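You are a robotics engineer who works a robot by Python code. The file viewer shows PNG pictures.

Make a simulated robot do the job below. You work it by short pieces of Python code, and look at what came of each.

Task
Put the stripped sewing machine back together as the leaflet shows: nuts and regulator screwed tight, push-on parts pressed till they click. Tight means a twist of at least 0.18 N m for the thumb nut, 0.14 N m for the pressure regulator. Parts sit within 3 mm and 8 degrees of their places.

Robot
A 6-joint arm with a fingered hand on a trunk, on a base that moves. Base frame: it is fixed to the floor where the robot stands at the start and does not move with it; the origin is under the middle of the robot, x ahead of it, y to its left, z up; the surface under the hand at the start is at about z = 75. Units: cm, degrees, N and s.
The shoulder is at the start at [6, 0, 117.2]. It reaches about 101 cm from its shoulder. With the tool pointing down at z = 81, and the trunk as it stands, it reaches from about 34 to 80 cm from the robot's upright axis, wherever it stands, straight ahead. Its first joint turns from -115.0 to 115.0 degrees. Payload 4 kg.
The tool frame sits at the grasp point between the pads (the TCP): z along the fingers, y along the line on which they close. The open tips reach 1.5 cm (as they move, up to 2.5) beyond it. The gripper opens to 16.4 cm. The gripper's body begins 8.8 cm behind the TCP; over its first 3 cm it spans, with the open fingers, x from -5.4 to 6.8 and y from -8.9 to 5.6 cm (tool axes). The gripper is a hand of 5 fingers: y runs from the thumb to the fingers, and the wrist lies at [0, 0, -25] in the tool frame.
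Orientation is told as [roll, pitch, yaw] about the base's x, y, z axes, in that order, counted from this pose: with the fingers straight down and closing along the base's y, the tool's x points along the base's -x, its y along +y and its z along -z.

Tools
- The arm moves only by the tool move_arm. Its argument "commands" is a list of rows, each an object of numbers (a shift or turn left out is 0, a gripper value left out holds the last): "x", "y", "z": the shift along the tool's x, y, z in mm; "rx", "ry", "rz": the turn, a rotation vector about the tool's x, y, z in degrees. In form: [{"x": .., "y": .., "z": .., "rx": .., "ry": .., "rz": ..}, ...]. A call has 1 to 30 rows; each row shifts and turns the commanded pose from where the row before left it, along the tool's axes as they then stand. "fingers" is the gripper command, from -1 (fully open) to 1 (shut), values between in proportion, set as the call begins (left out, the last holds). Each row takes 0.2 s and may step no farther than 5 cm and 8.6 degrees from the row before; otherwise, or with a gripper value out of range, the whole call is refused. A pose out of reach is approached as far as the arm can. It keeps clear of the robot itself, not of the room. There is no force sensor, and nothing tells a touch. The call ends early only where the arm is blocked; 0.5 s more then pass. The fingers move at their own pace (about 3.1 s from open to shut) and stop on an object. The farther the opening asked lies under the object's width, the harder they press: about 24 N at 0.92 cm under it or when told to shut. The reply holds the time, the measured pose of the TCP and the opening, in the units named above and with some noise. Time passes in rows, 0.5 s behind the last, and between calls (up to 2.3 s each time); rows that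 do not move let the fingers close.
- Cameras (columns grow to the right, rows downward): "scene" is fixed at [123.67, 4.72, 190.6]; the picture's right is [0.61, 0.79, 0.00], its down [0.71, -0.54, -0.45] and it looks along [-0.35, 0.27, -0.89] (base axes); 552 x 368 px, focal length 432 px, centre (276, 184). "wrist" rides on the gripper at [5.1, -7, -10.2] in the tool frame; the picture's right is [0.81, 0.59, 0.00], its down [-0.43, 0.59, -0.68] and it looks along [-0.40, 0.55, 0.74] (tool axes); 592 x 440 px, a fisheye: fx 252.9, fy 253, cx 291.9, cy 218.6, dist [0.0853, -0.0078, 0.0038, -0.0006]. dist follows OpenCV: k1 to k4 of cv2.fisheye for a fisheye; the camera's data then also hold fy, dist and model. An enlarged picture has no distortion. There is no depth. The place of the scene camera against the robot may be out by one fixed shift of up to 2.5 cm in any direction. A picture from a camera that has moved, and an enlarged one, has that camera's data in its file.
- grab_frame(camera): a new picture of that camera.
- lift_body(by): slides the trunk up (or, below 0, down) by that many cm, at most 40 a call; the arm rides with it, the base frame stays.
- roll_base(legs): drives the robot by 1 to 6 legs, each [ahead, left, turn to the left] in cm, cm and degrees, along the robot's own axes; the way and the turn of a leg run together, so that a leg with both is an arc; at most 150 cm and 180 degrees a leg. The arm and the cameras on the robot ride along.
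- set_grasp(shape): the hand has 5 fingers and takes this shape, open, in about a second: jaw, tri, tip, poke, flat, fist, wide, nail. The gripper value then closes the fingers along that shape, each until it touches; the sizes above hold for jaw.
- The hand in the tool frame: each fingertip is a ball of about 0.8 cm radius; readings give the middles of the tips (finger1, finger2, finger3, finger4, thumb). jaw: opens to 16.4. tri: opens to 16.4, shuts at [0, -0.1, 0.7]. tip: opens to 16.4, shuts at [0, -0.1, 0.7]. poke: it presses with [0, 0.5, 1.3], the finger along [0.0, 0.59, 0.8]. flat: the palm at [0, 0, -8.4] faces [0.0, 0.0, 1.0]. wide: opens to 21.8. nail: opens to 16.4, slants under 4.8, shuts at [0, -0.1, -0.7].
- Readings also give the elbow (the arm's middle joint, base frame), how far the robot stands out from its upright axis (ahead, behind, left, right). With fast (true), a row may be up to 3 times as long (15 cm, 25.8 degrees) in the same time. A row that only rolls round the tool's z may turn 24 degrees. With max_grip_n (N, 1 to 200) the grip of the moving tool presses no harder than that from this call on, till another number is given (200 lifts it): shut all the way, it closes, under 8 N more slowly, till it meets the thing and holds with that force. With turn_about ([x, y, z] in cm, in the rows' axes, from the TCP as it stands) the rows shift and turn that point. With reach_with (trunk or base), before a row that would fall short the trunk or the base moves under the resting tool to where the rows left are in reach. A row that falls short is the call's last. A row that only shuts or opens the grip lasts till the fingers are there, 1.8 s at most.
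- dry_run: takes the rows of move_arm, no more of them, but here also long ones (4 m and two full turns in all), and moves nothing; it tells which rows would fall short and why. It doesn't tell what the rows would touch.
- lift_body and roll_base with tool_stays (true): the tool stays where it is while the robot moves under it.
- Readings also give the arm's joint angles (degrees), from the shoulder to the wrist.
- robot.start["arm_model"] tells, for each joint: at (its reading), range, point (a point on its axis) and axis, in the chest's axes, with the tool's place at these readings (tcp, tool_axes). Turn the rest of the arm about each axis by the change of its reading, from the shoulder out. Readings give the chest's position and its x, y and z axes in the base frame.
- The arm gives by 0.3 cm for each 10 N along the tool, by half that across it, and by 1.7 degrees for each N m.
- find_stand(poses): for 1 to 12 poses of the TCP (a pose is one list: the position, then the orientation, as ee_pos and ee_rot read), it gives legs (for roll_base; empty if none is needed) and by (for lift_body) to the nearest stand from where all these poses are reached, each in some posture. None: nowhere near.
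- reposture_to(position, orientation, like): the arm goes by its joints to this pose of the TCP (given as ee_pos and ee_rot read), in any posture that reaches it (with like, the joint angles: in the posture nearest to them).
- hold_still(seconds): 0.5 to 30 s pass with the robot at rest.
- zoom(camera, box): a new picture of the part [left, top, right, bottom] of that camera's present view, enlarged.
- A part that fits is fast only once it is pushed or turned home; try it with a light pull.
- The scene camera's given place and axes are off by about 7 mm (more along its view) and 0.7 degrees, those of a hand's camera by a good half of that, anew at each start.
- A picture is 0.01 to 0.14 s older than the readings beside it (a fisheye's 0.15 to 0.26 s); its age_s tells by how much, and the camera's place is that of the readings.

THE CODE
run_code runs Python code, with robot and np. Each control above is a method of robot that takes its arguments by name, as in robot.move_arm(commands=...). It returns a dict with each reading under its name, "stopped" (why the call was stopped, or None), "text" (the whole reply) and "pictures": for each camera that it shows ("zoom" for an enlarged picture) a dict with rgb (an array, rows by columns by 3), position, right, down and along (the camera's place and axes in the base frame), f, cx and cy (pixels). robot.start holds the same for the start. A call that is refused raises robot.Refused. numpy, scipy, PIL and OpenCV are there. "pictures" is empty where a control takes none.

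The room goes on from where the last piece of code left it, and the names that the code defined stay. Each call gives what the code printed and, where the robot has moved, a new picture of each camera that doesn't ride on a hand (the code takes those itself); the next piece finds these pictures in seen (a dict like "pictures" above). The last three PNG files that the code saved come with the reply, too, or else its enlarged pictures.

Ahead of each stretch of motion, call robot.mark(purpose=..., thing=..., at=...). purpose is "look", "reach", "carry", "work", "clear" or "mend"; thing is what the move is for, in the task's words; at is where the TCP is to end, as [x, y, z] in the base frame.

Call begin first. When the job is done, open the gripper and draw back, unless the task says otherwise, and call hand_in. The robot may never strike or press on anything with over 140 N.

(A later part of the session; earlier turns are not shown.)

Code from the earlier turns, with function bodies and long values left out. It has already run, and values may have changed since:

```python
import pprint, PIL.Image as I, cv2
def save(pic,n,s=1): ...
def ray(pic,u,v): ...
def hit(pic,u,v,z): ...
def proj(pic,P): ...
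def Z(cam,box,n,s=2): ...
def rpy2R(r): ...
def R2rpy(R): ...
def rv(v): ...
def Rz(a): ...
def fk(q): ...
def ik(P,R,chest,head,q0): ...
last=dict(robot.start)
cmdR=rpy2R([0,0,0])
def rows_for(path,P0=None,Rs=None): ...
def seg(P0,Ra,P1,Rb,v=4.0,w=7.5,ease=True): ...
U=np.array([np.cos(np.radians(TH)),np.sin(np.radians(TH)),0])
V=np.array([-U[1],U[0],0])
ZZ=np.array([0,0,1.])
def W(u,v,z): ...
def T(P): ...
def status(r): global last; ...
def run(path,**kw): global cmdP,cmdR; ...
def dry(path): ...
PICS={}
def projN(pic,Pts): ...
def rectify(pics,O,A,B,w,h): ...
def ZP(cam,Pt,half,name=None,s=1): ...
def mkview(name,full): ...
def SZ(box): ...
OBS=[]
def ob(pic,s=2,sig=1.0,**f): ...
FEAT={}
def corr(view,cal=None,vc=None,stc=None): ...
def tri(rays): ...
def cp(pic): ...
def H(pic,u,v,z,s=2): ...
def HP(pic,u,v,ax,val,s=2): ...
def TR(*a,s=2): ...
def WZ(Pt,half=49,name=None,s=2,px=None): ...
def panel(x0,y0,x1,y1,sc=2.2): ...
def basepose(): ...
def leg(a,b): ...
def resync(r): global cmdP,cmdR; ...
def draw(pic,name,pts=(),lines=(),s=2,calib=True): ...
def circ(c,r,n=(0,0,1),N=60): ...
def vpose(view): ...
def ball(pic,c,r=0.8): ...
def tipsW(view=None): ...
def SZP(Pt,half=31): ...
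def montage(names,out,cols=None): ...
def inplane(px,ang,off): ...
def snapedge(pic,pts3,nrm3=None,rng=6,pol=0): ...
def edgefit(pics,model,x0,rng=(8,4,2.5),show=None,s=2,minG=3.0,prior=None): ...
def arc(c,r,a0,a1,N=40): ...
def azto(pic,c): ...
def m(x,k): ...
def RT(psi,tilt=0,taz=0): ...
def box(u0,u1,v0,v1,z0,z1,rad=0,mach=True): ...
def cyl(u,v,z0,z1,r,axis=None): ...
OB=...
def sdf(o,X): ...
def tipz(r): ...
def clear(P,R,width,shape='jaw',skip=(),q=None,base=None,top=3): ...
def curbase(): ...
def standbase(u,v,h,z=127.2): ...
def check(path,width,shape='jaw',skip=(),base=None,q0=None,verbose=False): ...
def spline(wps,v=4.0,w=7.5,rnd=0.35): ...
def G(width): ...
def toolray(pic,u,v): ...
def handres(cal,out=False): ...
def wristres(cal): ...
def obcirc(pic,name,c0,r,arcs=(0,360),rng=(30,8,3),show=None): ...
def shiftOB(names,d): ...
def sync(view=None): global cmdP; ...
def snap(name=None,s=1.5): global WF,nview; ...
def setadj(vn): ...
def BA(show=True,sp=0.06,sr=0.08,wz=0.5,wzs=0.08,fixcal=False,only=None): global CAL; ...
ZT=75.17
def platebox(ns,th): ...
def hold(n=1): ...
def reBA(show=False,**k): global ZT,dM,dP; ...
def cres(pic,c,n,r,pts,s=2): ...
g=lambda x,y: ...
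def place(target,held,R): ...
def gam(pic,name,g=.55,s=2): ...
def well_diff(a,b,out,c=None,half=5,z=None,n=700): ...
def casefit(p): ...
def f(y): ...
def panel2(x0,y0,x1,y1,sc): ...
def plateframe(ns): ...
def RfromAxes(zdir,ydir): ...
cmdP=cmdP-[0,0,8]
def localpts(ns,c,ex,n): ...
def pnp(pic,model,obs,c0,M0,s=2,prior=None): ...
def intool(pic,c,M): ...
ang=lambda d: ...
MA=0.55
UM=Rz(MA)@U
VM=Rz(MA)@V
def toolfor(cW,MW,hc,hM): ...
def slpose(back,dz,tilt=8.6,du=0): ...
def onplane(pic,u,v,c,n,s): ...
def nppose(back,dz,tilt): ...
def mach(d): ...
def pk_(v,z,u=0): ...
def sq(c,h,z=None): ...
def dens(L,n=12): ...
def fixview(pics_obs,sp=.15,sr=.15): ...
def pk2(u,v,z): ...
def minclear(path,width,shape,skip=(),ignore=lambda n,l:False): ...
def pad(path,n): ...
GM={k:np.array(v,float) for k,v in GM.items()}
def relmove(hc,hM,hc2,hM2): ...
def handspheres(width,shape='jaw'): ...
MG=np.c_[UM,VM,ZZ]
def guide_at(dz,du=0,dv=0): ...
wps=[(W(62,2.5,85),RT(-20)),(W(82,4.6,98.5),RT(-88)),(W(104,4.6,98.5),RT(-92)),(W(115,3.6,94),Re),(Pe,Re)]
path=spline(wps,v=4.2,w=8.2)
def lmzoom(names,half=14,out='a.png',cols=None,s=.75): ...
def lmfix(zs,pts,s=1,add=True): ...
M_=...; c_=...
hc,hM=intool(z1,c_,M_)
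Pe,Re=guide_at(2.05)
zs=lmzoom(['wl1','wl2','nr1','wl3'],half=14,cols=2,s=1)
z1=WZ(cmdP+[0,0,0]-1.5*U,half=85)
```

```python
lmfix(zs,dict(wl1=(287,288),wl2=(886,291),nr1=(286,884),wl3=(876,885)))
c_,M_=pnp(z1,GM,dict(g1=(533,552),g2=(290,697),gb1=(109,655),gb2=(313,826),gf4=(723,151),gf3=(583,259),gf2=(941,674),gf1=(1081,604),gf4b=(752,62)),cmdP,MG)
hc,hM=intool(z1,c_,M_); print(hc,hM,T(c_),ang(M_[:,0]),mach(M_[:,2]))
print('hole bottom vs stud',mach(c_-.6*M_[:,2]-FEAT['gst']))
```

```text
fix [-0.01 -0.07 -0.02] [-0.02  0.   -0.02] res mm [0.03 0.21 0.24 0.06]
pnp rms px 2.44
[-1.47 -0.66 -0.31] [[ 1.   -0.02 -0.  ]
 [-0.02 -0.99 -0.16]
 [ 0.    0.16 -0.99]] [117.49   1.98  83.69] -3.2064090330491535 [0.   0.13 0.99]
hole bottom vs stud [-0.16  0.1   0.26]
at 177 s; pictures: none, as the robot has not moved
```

```python
hb=c_-.6*M_[:,2]; Pv,Rv=vpose(WF['view']); rot=Rz(MA-ang(M_[:,0]))
tgt=FEAT['gst']-.03*VM; tgt[2]=hb[2]
Pn=tgt+rot@(Pv-hb); A=(cmdP+(Pn-Pv),rot@cmdR)
path=[((cmdP+A[0])/2,Rz((MA-ang(M_[:,0]))/2)@cmdR),A,A]+[(A[0]+[0,0,-z],A[1]) for z in (.25,.5,.75,.95,1.0)]
print(T(A[0]),clear(*path[-1],2.6,'nail+',skip=('gstud','gpin'),top=4))
r=run(path); print(last['fingertips'])
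snap()
z1=WZ(cmdP+[0,0,0]-1.5*U,half=85); draw(z1,'b.png',pts=['gst','gpin'],s=2)
```

```text
[119.19   1.2   83.37] [(-0.1, 'bed', 'tip4'), (0.4, 'head', 'palm'), (1.1, 'arm', 'palm'), (1.7, 'tstud', 'palm')]
t 178.5 stop None T [119.14   1.12  82.56] err(uvz) [-0.05 -0.08  0.19] rot [-1.5, 0.5, -159.3] rerr [-0.04  0.13  0.06] w 2.37 q [-28.3, 40.9, 0.0, 93.7, 1.7, 46.4, 28.7]
[[8.89, -2.92, 0.5], [1.3, 1.55, -0.69], [-1.02, 1.09, -1.01], [-8.88, -2.93, 0.5], [-0.09, -2.37, -0.45]]
at 179 s; pictures: scene, b.png
```

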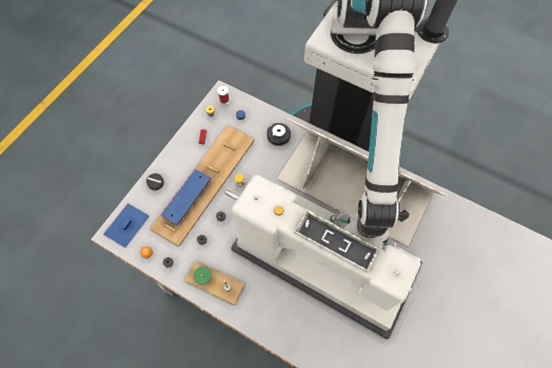

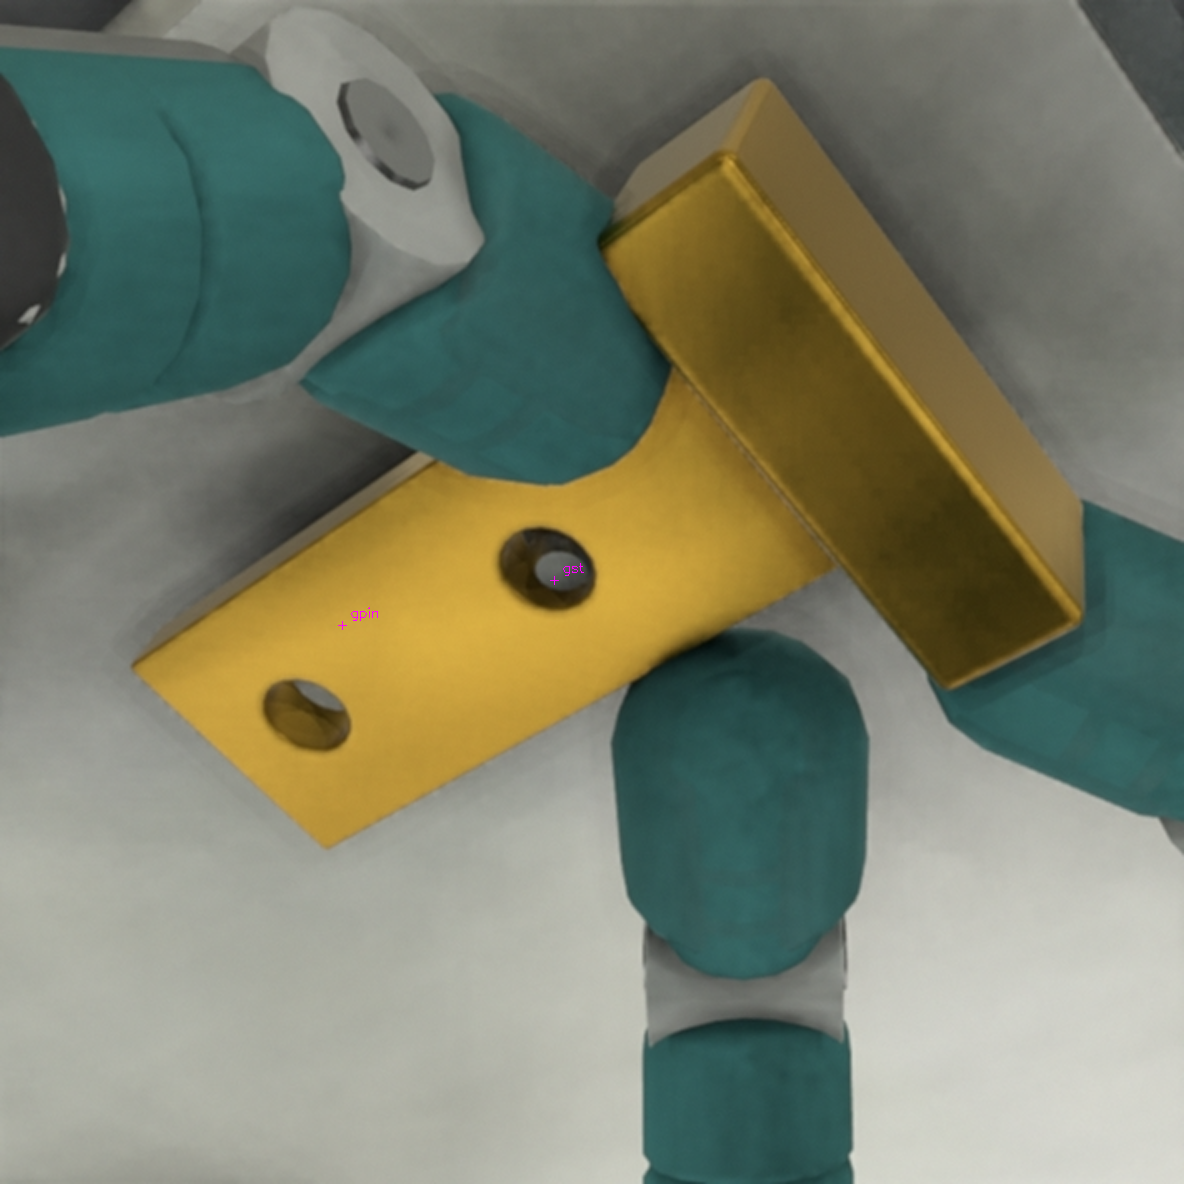

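```python
c_,M_=pnp(z1,GM,dict(g1=(547,568),g2=(307,715),gb1=(132,667),gb2=(328,850),gf4=(729,146),gf3=(595,243),gf2=(948,692),gf1=(1087,619),gf4b=(767,73)),cmdP,MG)
hc,hM=intool(z1,c_,M_); print(hc,hM,T(c_),ang(M_[:,0]),mach(M_[:,2]))
print('hole top vs stud',mach(c_-FEAT['gst']), mach(onplane(z1,560,571,FEAT['gst'],ZZ,2)-FEAT['gst']))
print([round(T(c_+M_@np.array(p))[2]-81.14,2) for p in ((3.55,2,-.6),(3.55,-2,-.6),(-3.8,1.2,-.6),(-3.8,-1.2,-.6),(-2.8,0,-.6))])
print(mach(c_+M_@np.array([-2.8,0,-.6])-FEAT['gpin']))
o=[o for o in OBS if o[0]=='gpinT'][0]; pp=dict(view=o[1]); dt,Rr=corr(o[1]); oo=o[2]+dt; d=Rr@o[3]
for z in (81.6,81.7,81.8): print(z,mach(oo+d*(z-oo[2])/d[2]-FEAT['gst']))
```

```text
pnp rms px 3.0
[-1.47 -0.74 -0.19] [[ 1.   -0.03  0.  ]
 [-0.03 -0.97 -0.24]
 [ 0.01  0.24 -0.97]] [117.69   1.9   82.77] 0.647659601942248 [-0.    0.21  0.98]
hole top vs stud [ 0.04  0.09 -0.06] [0.1  0.05 0.  ]
[np.float64(0.63), np.float64(1.47), np.float64(0.79), np.float64(1.3), np.float64(1.04)]
[-0.   -0.07  0.54]
81.6 [-2.9  -0.07 -1.23]
81.7 [-2.83 -0.02 -1.13]
81.8 [-2.76  0.03 -1.03]
at 179 s; pictures: none, as the robot has not moved
```

```python
robot.mark(purpose='clear',thing='seam guide',at=[float(x) for x in cmdP])
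r=run(hold(),fingers=G(4.7)); print(last['fingertips'])
snap()
z1=WZ(FEAT['gst']-[0,0,1],half=85); draw(z1,'b.png',pts=['gst','gpin'],s=2)
```

```text
t 180.2 stop None T [119.14   1.26  82.53] err(uvz) [-0.05  0.06  0.16] rot [-1.6, 0.5, -159.4] rerr [ 0.05  0.16 -0.04] w 4.84 q [-28.3, 41.0, 0.0, 93.7, 1.8, 46.4, 28.7]
[[11.28, -3.75, -1.07], [1.91, 2.5, -0.74], [-1.9, 2.46, -0.83], [-11.18, -3.72, -1.18], [0.03, -3.23, -0.86]]
at 180 s; pictures: scene, b.png
```

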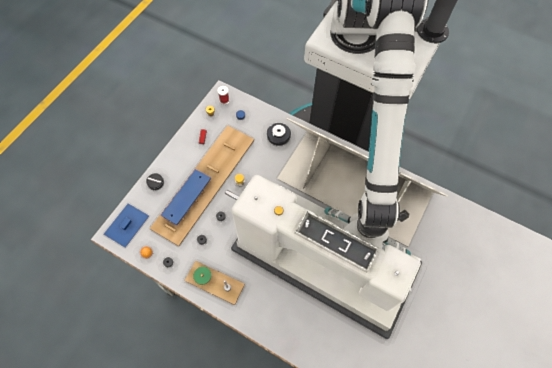

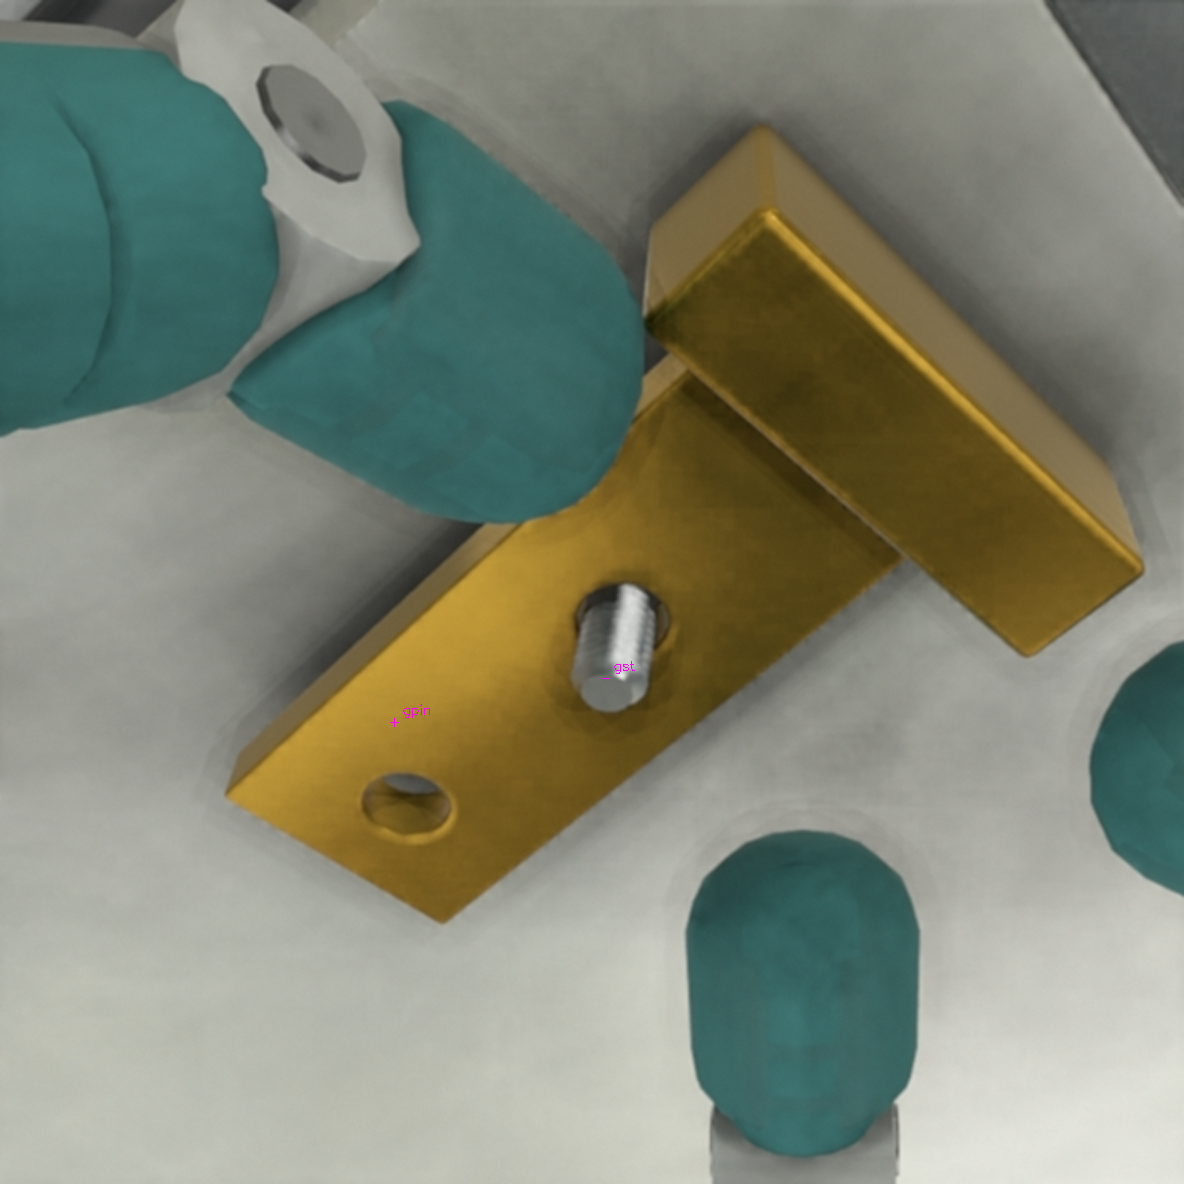

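```python
fixview([(z1,dict(gst=(607,694)))],sp=.1,sr=.05)
c_,M_=pnp(z1,GM,dict(g1=(622,620),g2=(407,803),gb1=(225,796),gb2=(444,924),gf4=(768,203),gf3=(640,324),gf2=(1029,661),gf1=(1147,571),gf4b=(764,120)),cmdP,MG)
hc,hM=intool(z1,c_,M_); print(hc,hM,T(c_),ang(M_[:,0]),mach(M_[:,2]))
print('hole top vs stud',mach(c_-FEAT['gst']))
print([round(T(c_+M_@np.array(p))[2]-81.14,2) for p in ((3.55,2,-.6),(3.55,-2,-.6),(-3.8,1.2,-.6),(-3.8,-1.2,-.6),(-2.8,0,-.6))])
print(mach(c_+M_@np.array([-2.8,0,-.6])-FEAT['gpin']))
print([M_.T@(t-c_) for t in tipsW()]); print(T(vpose(WF['view'])[0]),T(cmdP))
```

```text
fix [ 0.04  0.07 -0.07] [ 0.01 -0.   -0.  ] res mm [0.07]
pnp rms px 2.0
[-1.41 -0.54  0.37] [[ 0.99 -0.13  0.1 ]
 [-0.12 -0.99 -0.05]
 [ 0.11  0.03 -0.99]] [117.77   1.85  82.08] 6.164457259269899 [0.1  0.02 1.  ]
hole top vs stud [ 0.12  0.04 -0.76]
[np.float64(-0.02), np.float64(0.01), np.float64(0.7), np.float64(0.72), np.float64(0.61)]
[ 0.04 -0.27  0.1 ]
[array([12.75,  1.54,  2.89]), array([ 2.79, -3.47,  1.3 ]), array([-0.98, -2.96,  1.  ]), array([-9.43,  4.32,  0.69]), array([1.61, 2.44, 1.5 ])]
[119.16   1.27  82.44] [119.19   1.2   82.37]
at 180 s; pictures: none, as the robot has not moved
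```

```python
P0=cmdP.copy(); R0_=cmdR.copy()
def dm(u,v,z): return (P0+u*UM+v*VM+[0,0,z],R0_)
path=spline([dm(-1.9,.3,-.85)],v=.7)+[dm(-2,v,-.85) for v in (.55,.8,1.0,1.12,1.2)]
print(minclear(path,4.7,'nail',skip=('gstud','gpin','bed')))
robot.mark(purpose='work',thing='seam guide',at=[float(x) for x in path[-1][0]])
r=run(path); print(last['fingertips'])
snap()
z1=WZ(FEAT['gst']-[0,0,1],half=85); draw(z1,'b.png',pts=['gst','gpin'],s=2)
```

```text
(0.6, 'head', 'palm')
t 182.6 stop None T [117.06   2.3   81.76] err(uvz) [-0.12 -0.09  0.24] rot [-1.6, 0.5, -159.4] rerr [ 0.05  0.16 -0.04] w 4.84 q [-27.0, 39.5, 0.0, 98.1, 1.9, 43.6, 27.4]
[[11.28, -3.75, -1.07], [1.85, 2.55, -0.77], [-1.9, 2.46, -0.83], [-11.18, -3.72, -1.18], [0.03, -3.23, -0.86]]
at 183 s; pictures: scene, b.png
```

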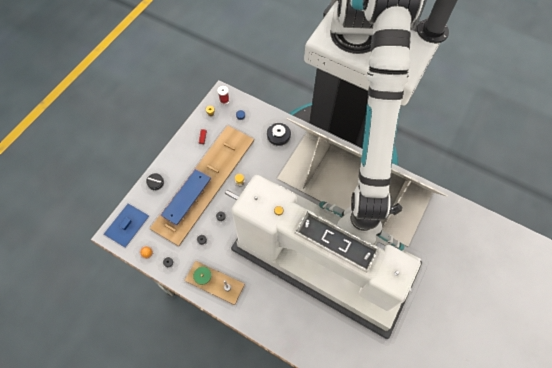

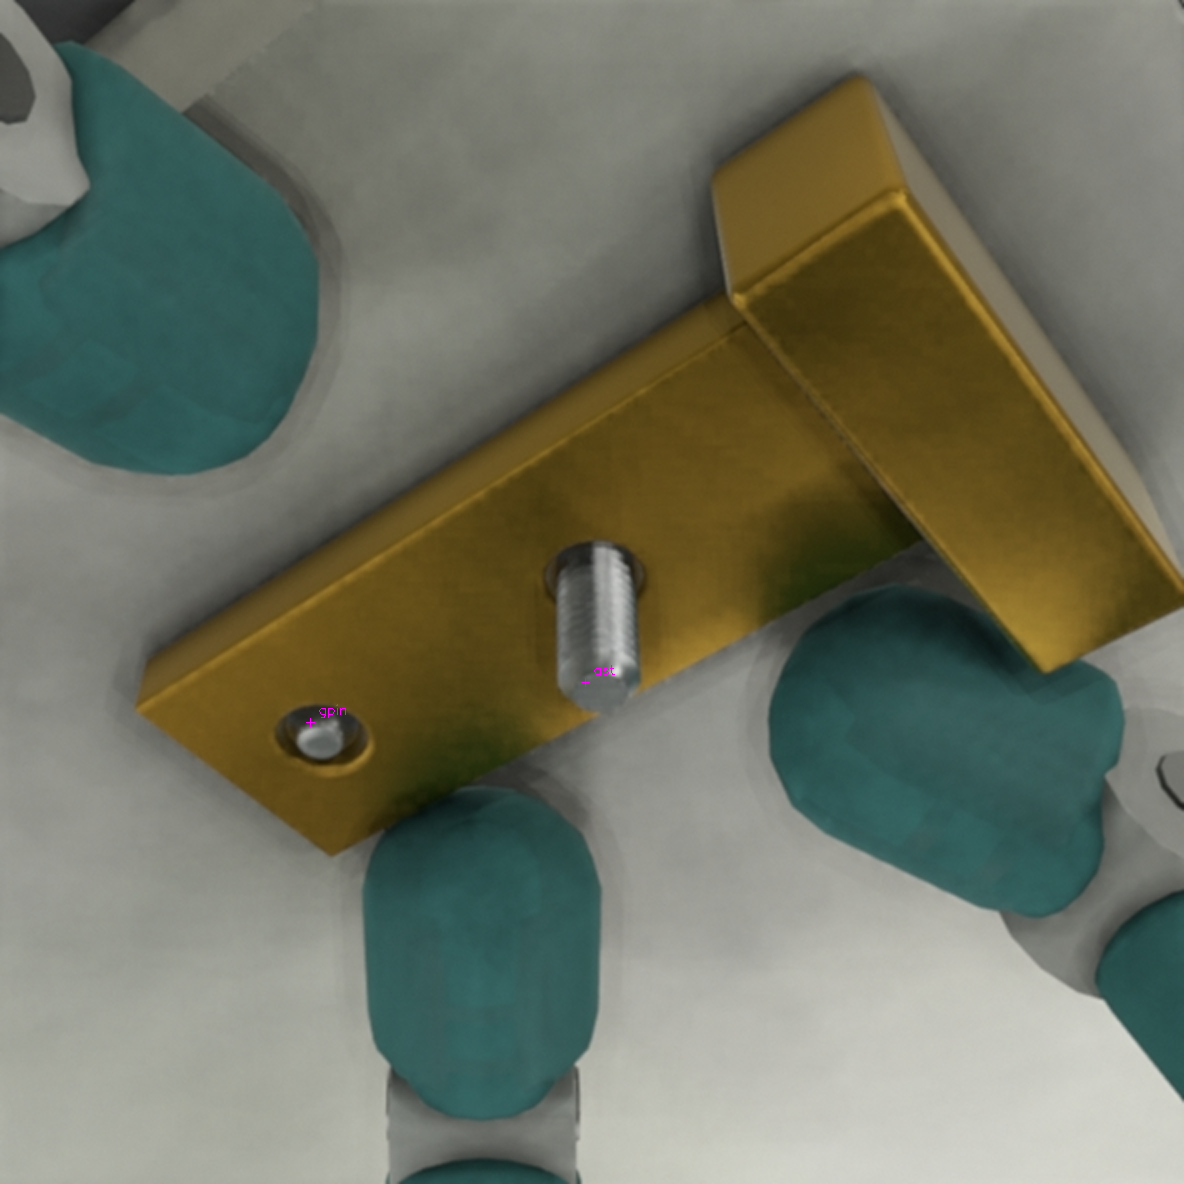

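```python
fixview([(z1,dict(gst=(601,690)))],sp=.15,sr=.05)
c_,M_=pnp(z1,GM,dict(g1=(595,577),g2=(322,736),gb1=(136,710),gb2=(332,857),gf4=(902,183),gf3=(727,295),gf2=(1043,677),gf4b=(862,69)),cmdP,MG)
print(mach(c_-FEAT['gst']),ang(M_[:,0]),mach(M_[:,2]),mach(onplane(z1,321,741,np.array([0,0,81.75]),ZZ,2)-FEAT['gst']))
OB['guide']=box(113.85,121.25,.7,3.1,81.14,81.75); OB['guide2']=box(120.05,121.25,-.1,3.9,81.14,82.75)
ch,hd=curbase()
pts={'pad':(62,10.4,76.6,25.6),'padT':(114.3,-8.5,105,-90),'padT+':(114.3,-8.5,111,-90),'cover':(70.2,-8.8,78,0),'nut1':(81.8,-8.6,76.6,-90),'nut2':(81.1,-17,76.6,-90),'nut3':(77,-26.9,76.6,-90),'stB':(121.3,-8.5,110,-90),'stR':(128,-8.4,110,-90),'reg':(59.1,19.3,77.5,-90),'gst':(117.7,1.8,83,-90)}
for du,dv in ((0,0),(-6,-2),(4,-2)):
  for dz in (0,6,12,18):
    out=[]
    for n,(u,v,z,ps) in pts.items():
        q,e=ik(W(u,v,z),RT(ps),ch+[0,0,dz]+du*U+dv*V,hd,last['joint angles']); out.append('%s:%s'%(n,'%d/%d'%(q[3],q[5]) if e<.02 else 'X%.1f'%e))
    print(du,dv,dz,' '.join(out))
```

```text
fix [-0.07  0.09 -0.04] [ 0.  0. -0.] res mm [0.03]
pnp rms px 2.19
[ 0.08  0.09 -1.07] 1.5324192737959073 [0.   0.01 1.  ] [-2.79  0.   -1.08]
0 0 0 pad:109/31 padT:67/76 padT+:X0.8 cover:78/47 nut1:86/43 nut2:61/55 nut3:X2.1 stB:X1.2 stR:X2.1 reg:119/27 gst:96/44
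0 0 6 pad:106/25 padT:72/69 padT+:67/76 cover:76/43 nut1:83/38 nut2:58/51 nut3:X2.6 stB:59/78 stR:X0.6 reg:116/21 gst:95/38
0 0 12 pad:102/21 padT:75/62 padT+:72/69 cover:72/40 nut1:79/35 nut2:52/49 nut3:X3.5 stB:64/71 stR:52/76 reg:112/15 gst:93/33
0 0 18 pad:97/17 padT:77/56 padT+:75/62 cover:66/38 nut1:73/33 nut2:43/49 nut3:X4.6 stB:67/65 stR:55/70 reg:107/11 gst:89/29
-6 -2 0 pad:118/26 padT:65/77 padT+:X0.9 cover:88/43 nut1:92/39 nut2:70/50 nut3:X0.3 stB:X1.5 stR:X2.7 reg:129/22 gst:93/45
-6 -2 6 pad:116/20 padT:70/70 padT+:65/77 cover:85/38 nut1:89/35 nut2:67/47 nut3:X0.9 stB:54/80 stR:X1.2 reg:126/15 gst:92/40
-6 -2 12 pad:112/15 padT:73/63 padT+:70/70 cover:82/35 nut1:85/31 nut2:62/44 nut3:X1.7 stB:59/73 stR:43/80 reg:122/9 gst:90/35
-6 -2 18 pad:106/11 padT:75/57 padT+:73/63 cover:76/32 nut1:79/29 nut2:54/43 nut3:X2.9 stB:63/67 stR:48/73 reg:117/4 gst:86/31
4 -2 0 pad:107/32 padT:76/73 padT+:70/80 cover:80/47 nut1:89/41 nut2:65/52 nut3:X1.4 stB:X0.3 stR:X1.1 reg:116/28 gst:104/40
4 -2 6 pad:105/26 padT:81/65 padT+:76/73 cover:77/43 nut1:86/37 nut2:62/49 nut3:X1.9 stB:70/74 stR:60/78 reg:113/22 gst:103/34
4 -2 12 pad:101/22 padT:84/59 padT+:81/65 cover:73/39 nut1:82/33 nut2:57/47 nut3:X2.7 stB:75/67 stR:66/71 reg:109/17 gst:101/29
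4 -2 18 pad:95/19 padT:85/52 padT+:84/59 cover:67/37 nut1:76/31 nut2:49/46 nut3:X3.9 stB:77/60 stR:69/64 reg:104/13 gst:97/25
at 183 s; pictures: none, as the robot has not moved
```

```python
p1=spline([(cmdP-.3*VM+[0,0,1.2],cmdR),(W(116,3.9,86),cmdR)],v=2.5)
print(minclear(p1,4.7,'nail',skip=('gstud','gpin','bed','guide','guide2')))
up=[(p1[-1][0]+[0,0,z],cmdR) for z in np.arange(0,12.1,1)]
print(minclear(up,4.7,'nail'))
rp=[FEAT[n] for n in ('rp1b','rp4b','rp3','rp4')]
pdir=(FEAT['rp1b']-FEAT['rp4b'])*[1,1,0]; print(np.linalg.norm(pdir),ang(pdir)); pdir/=np.linalg.norm(pdir); pn=np.cross(pdir,ZZ)
padc=(FEAT['rp1b']+FEAT['rp4b'])/2+pn*.85; padc[2]=ZT+1; print(T(padc))
Rp=RT(ang(pdir)-90)
OB['p_red']=('box',padc-[0,0,.5],np.c_[pdir,-pn,ZZ],np.array([2.5,.85,.5]),0)
b12=(curbase()[0]+[0,0,12],curbase()[1])
wps=(up[-1],(W(104,4.6,99),RT(-90)),(W(86,4.6,98.5),RT(-80)),(W(70,7.5,91),RT(-15)),(padc+[0,0,7],Rp))
p2=spline(wps,v=4.5,w=8.3); check(p2,4.7,'nail',base=b12); print(len(p2))
print(clear(padc+[0,0,7],Rp,16.4,'tri'),clear(padc+[0,0,.7],Rp,3.2,'tri',skip=('table','p_red')),clear(padc+[0,0,.7],Rp,2,'tri+',skip=('table','p_red')))
```

```text
(1.9, 'arm', 'palm')
(1.1, 'leaf', 'cam')
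4.898872720575964 115.50246086168669
[61.96 10.62 75.9 ]
ikerr 0.00 q end [  36.   47.    0.  107.   -0.   26. -151.] j6 [26. 45.] maxstep 12.0 [(0.6, 'leaf', 'f1'), (1.4, 'pillar', 'f3'), (2.6, 'arm', 'f2'), (3.5, 'tray', 'f2')]
20
[(5.7, 'p_rack', 'tip3'), (5.9, 'p_cap', 'nail'), (6.4, 'p_reg', 'tip1')] [(0.7, 'p_rack', 'f3'), (2.5, 'p_reg', 'f1'), (3.1, 'p_cover', 'tip4')] [(1.0, 'p_rack', 'f3'), (1.7, 'p_reg', 'f1'), (3.6, 'p_cover', 'f4')]
at 183 s; pictures: none, as the robot has not moved
```

```python
p1=spline([(cmdP-.3*VM+[0,0,1.2],cmdR),(W(115.5,3.4,86),cmdR)],v=2.5)
up=[(p1[-1][0]+[0,0,z],cmdR) for z in np.arange(0,12.1,1)]
m1=minclear(up,4.7,'nail'); print(m1)
wps=[(W(104,4.7,99),RT(-90)),(W(84,4.7,98.5),RT(-86)),(W(70,6.5,92),RT(-25)),(padc+[0,0,7],Rp)]
p2=spline((up[-1],*wps),v=4.5,w=8.3); m2=minclear(p2,4.7,'nail'); print(m2)
assert m1[0]>1.2 and m2[0]>1.2
robot.mark(purpose='clear',thing='seam guide',at=[float(x) for x in up[-1][0]])
r=run(p1)
robot.mark(purpose='reach',thing='red felt pad',at=[float(x) for x in padc+[0,0,.7]])
c0=np.array(last['chest position']); r=robot.lift_body(by=12); cmdP=cmdP+[0,0,12]; status(r); print(np.array(r['chest position'])-c0)
assert np.linalg.norm(np.array(r['ee_pos'])-cmdP)<.6
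r=run(spline(wps,v=4.5,w=8.3))
r=robot.set_grasp(shape='tri'); status(r)
snap('a.png',1.5)
z1=WZ(padc,half=50,name='b.png')
```

```text
(1.3, 'tstud', 'f2')
(1.5, 'pillar', 'f3')
t 183.8 stop None T [115.35   3.47  86.12] err(uvz) [-0.15  0.07  0.12] rot [-1.6, 0.5, -159.3] rerr [0.05 0.16 0.06] w 4.84 q [-25.9, 32.8, 0.0, 101.8, 1.8, 46.6, 26.4]
t 185.8 stop None T [115.41   3.37  98.08] err(uvz) [-0.09 -0.03  0.08] rot [-1.6, 0.5, -159.4] rerr [ 0.05  0.16 -0.04] w 4.84 q [-25.9, 32.8, 0.0, 101.8, 1.7, 46.6, 26.5]
[ 0.06 -0.03 12.02]
t 191.0 stop None T [61.88 10.68 83.18] err(uvz) [-0.08  0.06  0.28] rot [0.2, 0.2, -42.9] rerr [ 0.28  0.01 -0.  ] w 4.84 q [36.4, 46.3, 0.0, 107.6, 0.0, 26.2, -151.0]
t 191.9 stop None T [61.89 10.68 83.18] err(uvz) [-0.07  0.05  0.28] rot [0.2, 0.2, -42.9] rerr [ 0.28  0.01 -0.  ] w 15.23 q [36.4, 46.3, 0.0, 107.6, 0.0, 26.2, -151.0]
at 192 s; pictures: scene, a.png, b.png
```

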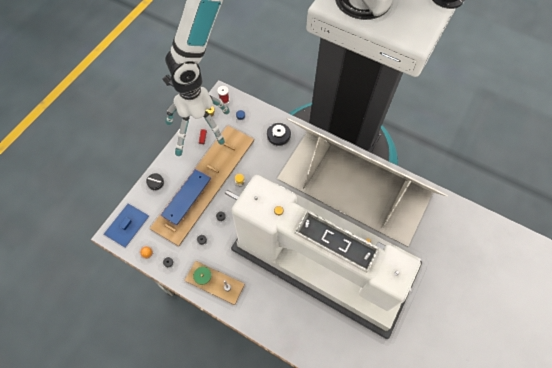

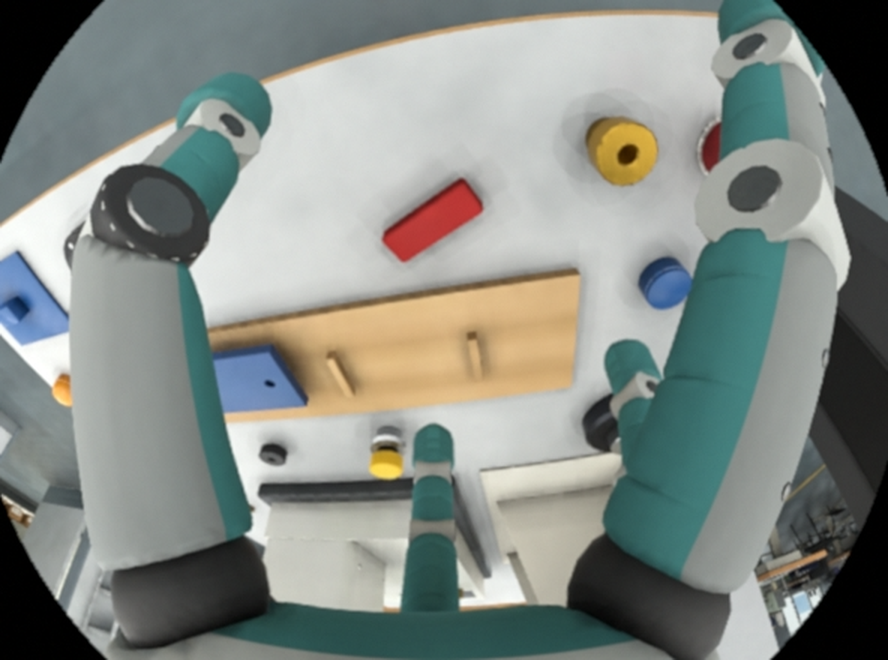

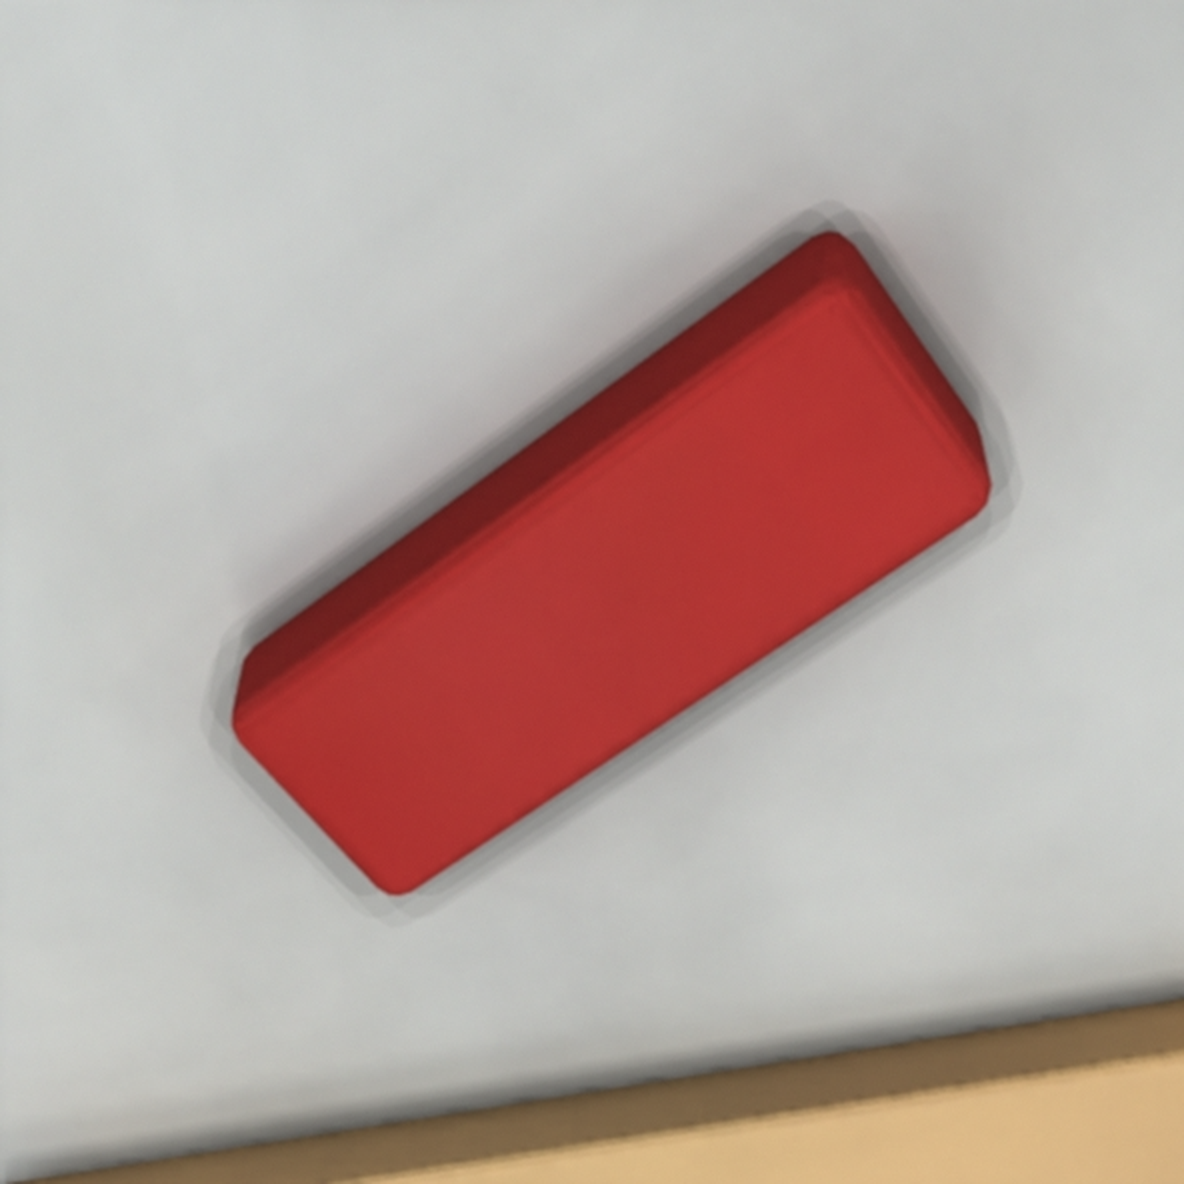

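```python
ob(z1,sig=2,rp1=(843,272),rp2=(1000,497),rp3=(397,906),rp4=(222,724),rp1b=(832,220),rp4b=(240,655))
zs=lmzoom(['reg','ten','bcap','cv1'],half=30,cols=2,s=1)
```

```text
at 192 s; pictures: a.png
```

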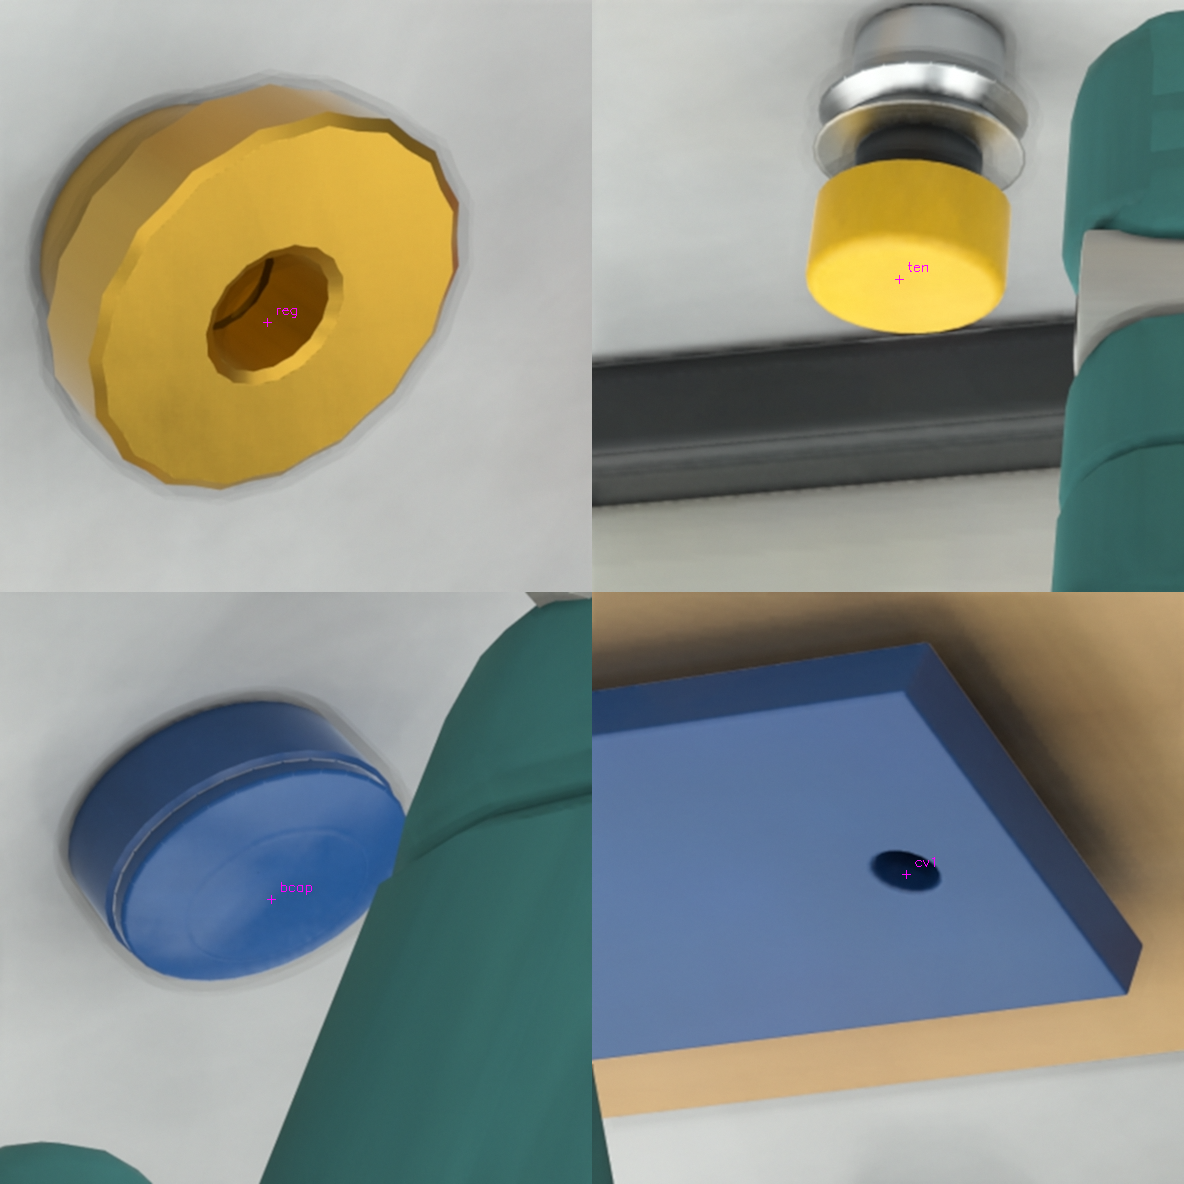

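```python
ob(zs['reg'],s=1,reg=(275,315)); ob(zs['ten'],s=1,sig=2,ten=(314,281)); ob(zs['bcap'],s=1,sig=2,bcap=(277,301)); ob(zs['cv1'],s=1,cv1=(314,279),cvB=(313,100),cvA=(535,402))
PICS['reg_a']=zs['reg']; PICS['ten_a']=zs['ten']; PICS['bcap_a']=zs['bcap']
_ob=dict(OB); BA(show=['rp1','rp2','rp3','rp4','rp1b','rp4b','reg','ten','bcap','cv1','gst','gpin'],wz=0.95,wzs=.08)
sync()
pc,a_,b_,n_=plateframe(['rp4','rp1','rp2','rp3']); print(T(pc),np.linalg.norm(a_),np.linalg.norm(b_),ang(a_),n_)
```

```text
cost 96.2 cal [ 0.02  0.38  0.94  0.03  0.01  0.04  0.49  1.37 -0.34 -0.14 -0.69 -0.39] sd wt [0.02 0.02 0.06] last view [ 0.08 -0.01 -0.01  0.01 -0.   -0.02]
cv1 [70.11 -1.9  77.34] w3:0.3 w28:0.2 w35:0.0 w46:0.0 w48:0.1 w62:0.0
gpin [114.89   1.81  81.65] w0:0.3 w3:0.1
gst [117.64   1.81  82.84] w3:0.5 w10:0.0 w31:0.5 w32:0.0 w34:0.1 w40:0.1
reg [59.12 19.33 77.64] s:0.8 w0:0.4 w4:0.3 w28:0.1 w62:0.0
rp1 [60.09 12.47 75.95] w46:0.2 w62:0.1
rp1b [60.08 12.45 75.12] w46:0.1 w48:0.0 w62:0.0
rp2 [61.69 13.25 75.85] w46:0.2 w62:0.1
rp3 [63.89  8.8  75.88] w46:0.1 w48:0.1 w62:0.0
rp4 [62.25  8.04 76.02] w46:0.2 w48:0.2 w62:0.2
rp4b [62.24  8.06 75.09] w46:0.1 w48:0.2 w62:0.1
ten [80.51  3.24 78.61] w3:0.6 s:0.5 w62:0.2
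sync [-0.04  0.03  0.2 ]
[61.98 10.64 75.92] 4.948867695548016 1.8024633148622393 116.1970200417547 [0.04 0.06 1.  ]
at 192 s; pictures: none, as the robot has not moved
```

```python
Rp=RT(ang(a_)-90); Pp=pc+.18*Rp[:,1]; Pp[2]=ZT+1.72
path=spline([(Pp+[0,0,2.2],Rp),(Pp,Rp)],v=.58)
ws=np.maximum(3.4,15.2-1.0*np.arange(1,len(path)+1)); print(len(path),minclear(path,ws,'tri',skip=('table',)))
r=run(path,fingers=G(3.4),max_grip_n=200); print(last['fingertips'])
r=run(hold(),fingers=1,max_grip_n=8); print(last['fingertips'])
robot.mark(purpose='carry',thing='red felt pad',at=[float(x) for x in W(114.3,-8.5,105)])
r=run([(Pp+[0,0,z],Rp) for z in (.2,.9,2,3)]); print(last['fingertips'])
snap()
z1=WZ(cmdP+[0,0,-.7],half=70,name='a.png')
```

```text
13 (0.5, 'p_rack', 'f3')
t 195.1 stop None T [62.13 10.78 76.57] err(uvz) [-0.01  0.07 -0.05] rot [0.2, 0.2, -42.5] rerr [ 0.28  0.01 -0.3 ] w 3.7 q [36.3, 55.3, 0.0, 103.8, -0.1, 21.1, -151.3]
[[10.99, -3.52, -0.74], [1.32, 1.8, 0.6], [-1.26, 1.84, 0.62], [-11.1, -3.61, -0.94], [-0.02, -2.64, 0.61]]
t 196.7 stop None T [62.13 10.78 76.58] err(uvz) [-0.01  0.07 -0.04] rot [0.2, 0.2, -42.5] rerr [ 0.28  0.01 -0.3 ] w 1.79 q [36.3, 55.3, 0.0, 103.8, -0.1, 21.1, -151.3]
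[[10.22, -3.26, -0.15], [0.82, 1.32, 0.58], [-0.93, 1.16, 0.58], [-10.25, -3.29, -0.25], [0.08, -1.72, 0.67]]
t 197.9 stop None T [62.2  10.83 79.67] err(uvz) [0.06 0.12 0.05] rot [0.2, 0.2, -42.5] rerr [ 0.28  0.01 -0.3 ] w 1.79 q [36.2, 50.9, 0.0, 106.1, -0.1, 23.2, -151.2]
[[9.99, -3.24, -0.02], [0.88, 1.18, 0.48], [-0.93, 1.16, 0.58], [-9.89, -3.36, -0.03], [0.08, -1.72, 0.67]]
at 198 s; pictures: scene, a.png
```

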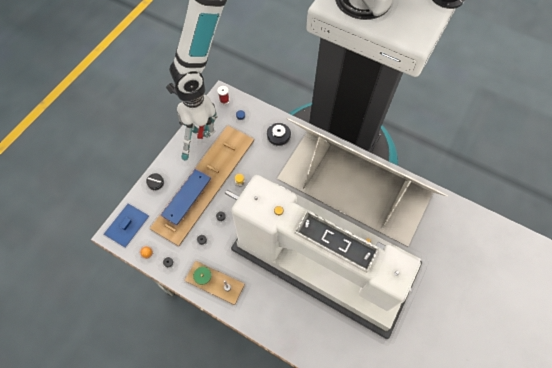

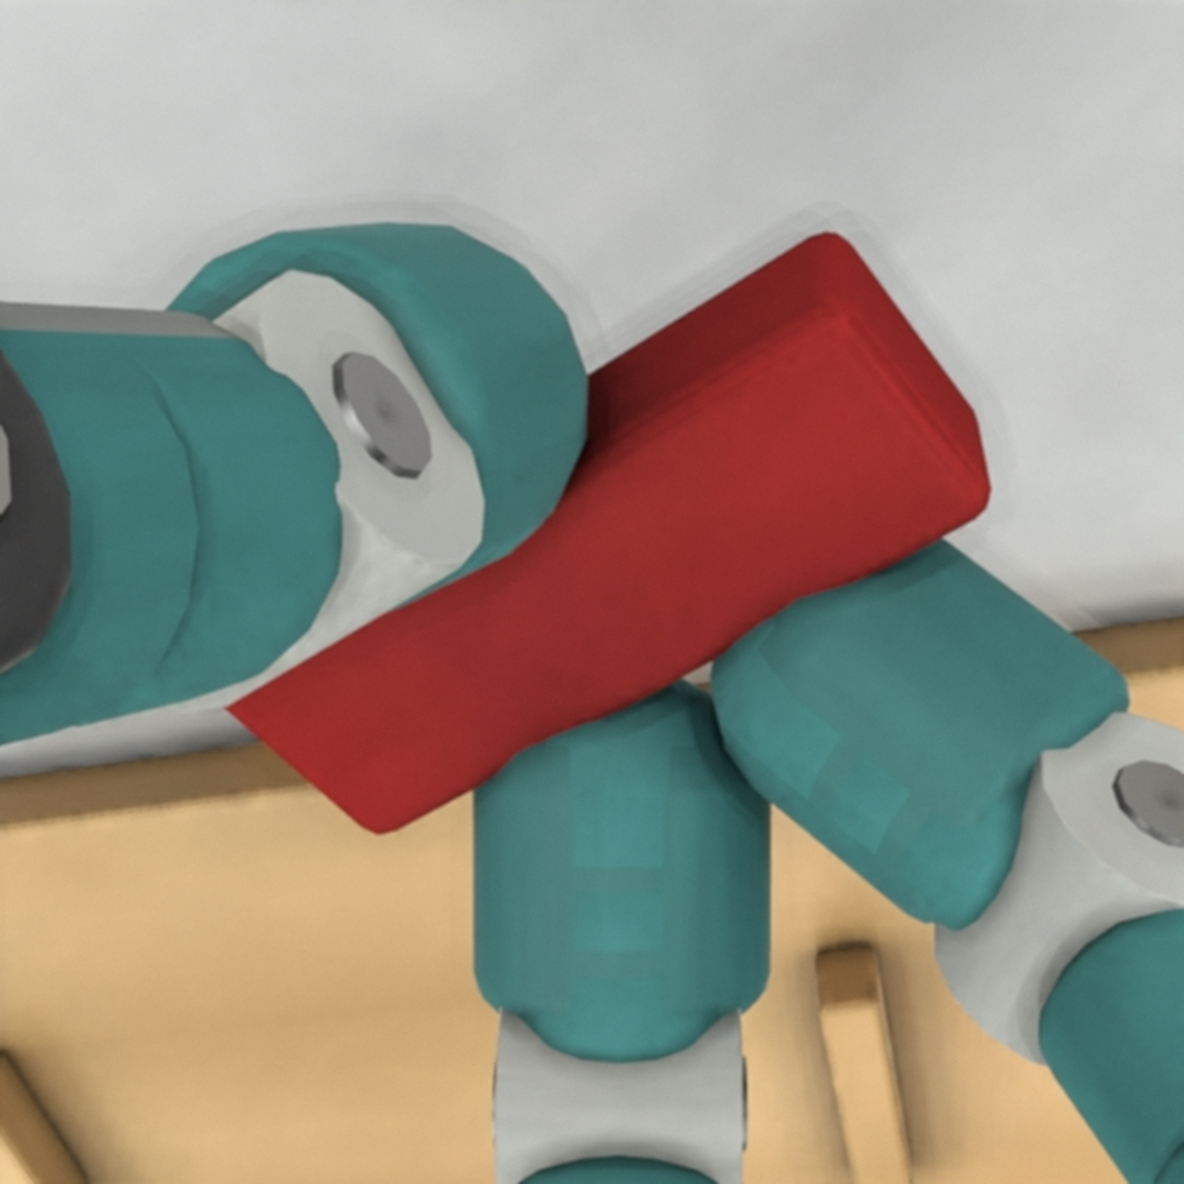

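```python
PM={k:np.array(v,float) for k,v in dict(rp1=(2.5,.9,0),rp2=(2.5,-.9,0),rp3=(-2.5,-.9,0),rp4=(-2.5,.9,0),rp1b=(2.5,.9,-.9),rp2b=(2.5,-.9,-.9)).items()}
M0=np.c_[a_/np.linalg.norm(a_),np.cross(ZZ,a_/np.linalg.norm(a_)),ZZ]
c_,M_=pnp(z1,PM,dict(rp1=(838,297),rp2=(1001,502),rp3=(378,840),rp1b=(832,222),rp2b=(981,413)),cmdP,M0)
hc,hM=intool(z1,c_,M_); print(hc,hM)
OB.pop('p_red',None)
Pt=W(114.3,-8.6,109.5); Rt=RT(90.5)
wps=[(W(66,8,90),RT(35)),(W(80,0,108),RT(60)),(W(100,-7,111),RT(82)),(Pt,Rt)]
path=spline(wps,v=4.6,w=8); check(path,1.8,'tri+'); print(len(path))
print(clear(W(114.3,-8.6,105),Rt,1.8,'tri+',top=4))
```

```text
pnp rms px 2.68
[-0.12 -0.15  0.68] [[ 1.    0.   -0.  ]
 [ 0.   -1.    0.02]
 [ 0.01 -0.02 -1.  ]]
ikerr 0.00 q end [ -21.   39.    0.   73.   -0.   68. -159.] j6 [24. 68.] maxstep 5.0 [(2.4, 'stA', 'nail'), (3.2, 'stB', 'tip4'), (3.5, 'p_reg', 'tip1'), (3.5, 'tray', 'nail')]
17
[(-1.0, 'tray', 'nail'), (0.4, 'arm', 'nail'), (0.7, 'head', 'tip4'), (1.8, 'stA', 'f1')]
at 198 s; pictures: none, as the robot has not moved
```

```python
r=run(path); print(last['fingertips'])
snap('a.png',2)
p=SZP(W(114.3,-8.6,104),45); save(p,'b.png',2)
```

```text
t 202.4 stop None T [114.22  -8.62 109.46] err(uvz) [-0.08 -0.02 -0.04] rot [0.2, 0.0, 22.0] rerr [ 0.19  0.08 -0.1 ] w 1.73 q [-20.6, 38.3, 0.0, 74.3, 0.1, 67.4, -159.1]
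[[9.99, -3.24, -0.02], [0.88, 1.18, 0.48], [-0.87, 1.21, 0.63], [-9.89, -3.36, -0.03], [0.08, -1.72, 0.67]]
at 202 s; pictures: scene, a.png, b.png
```

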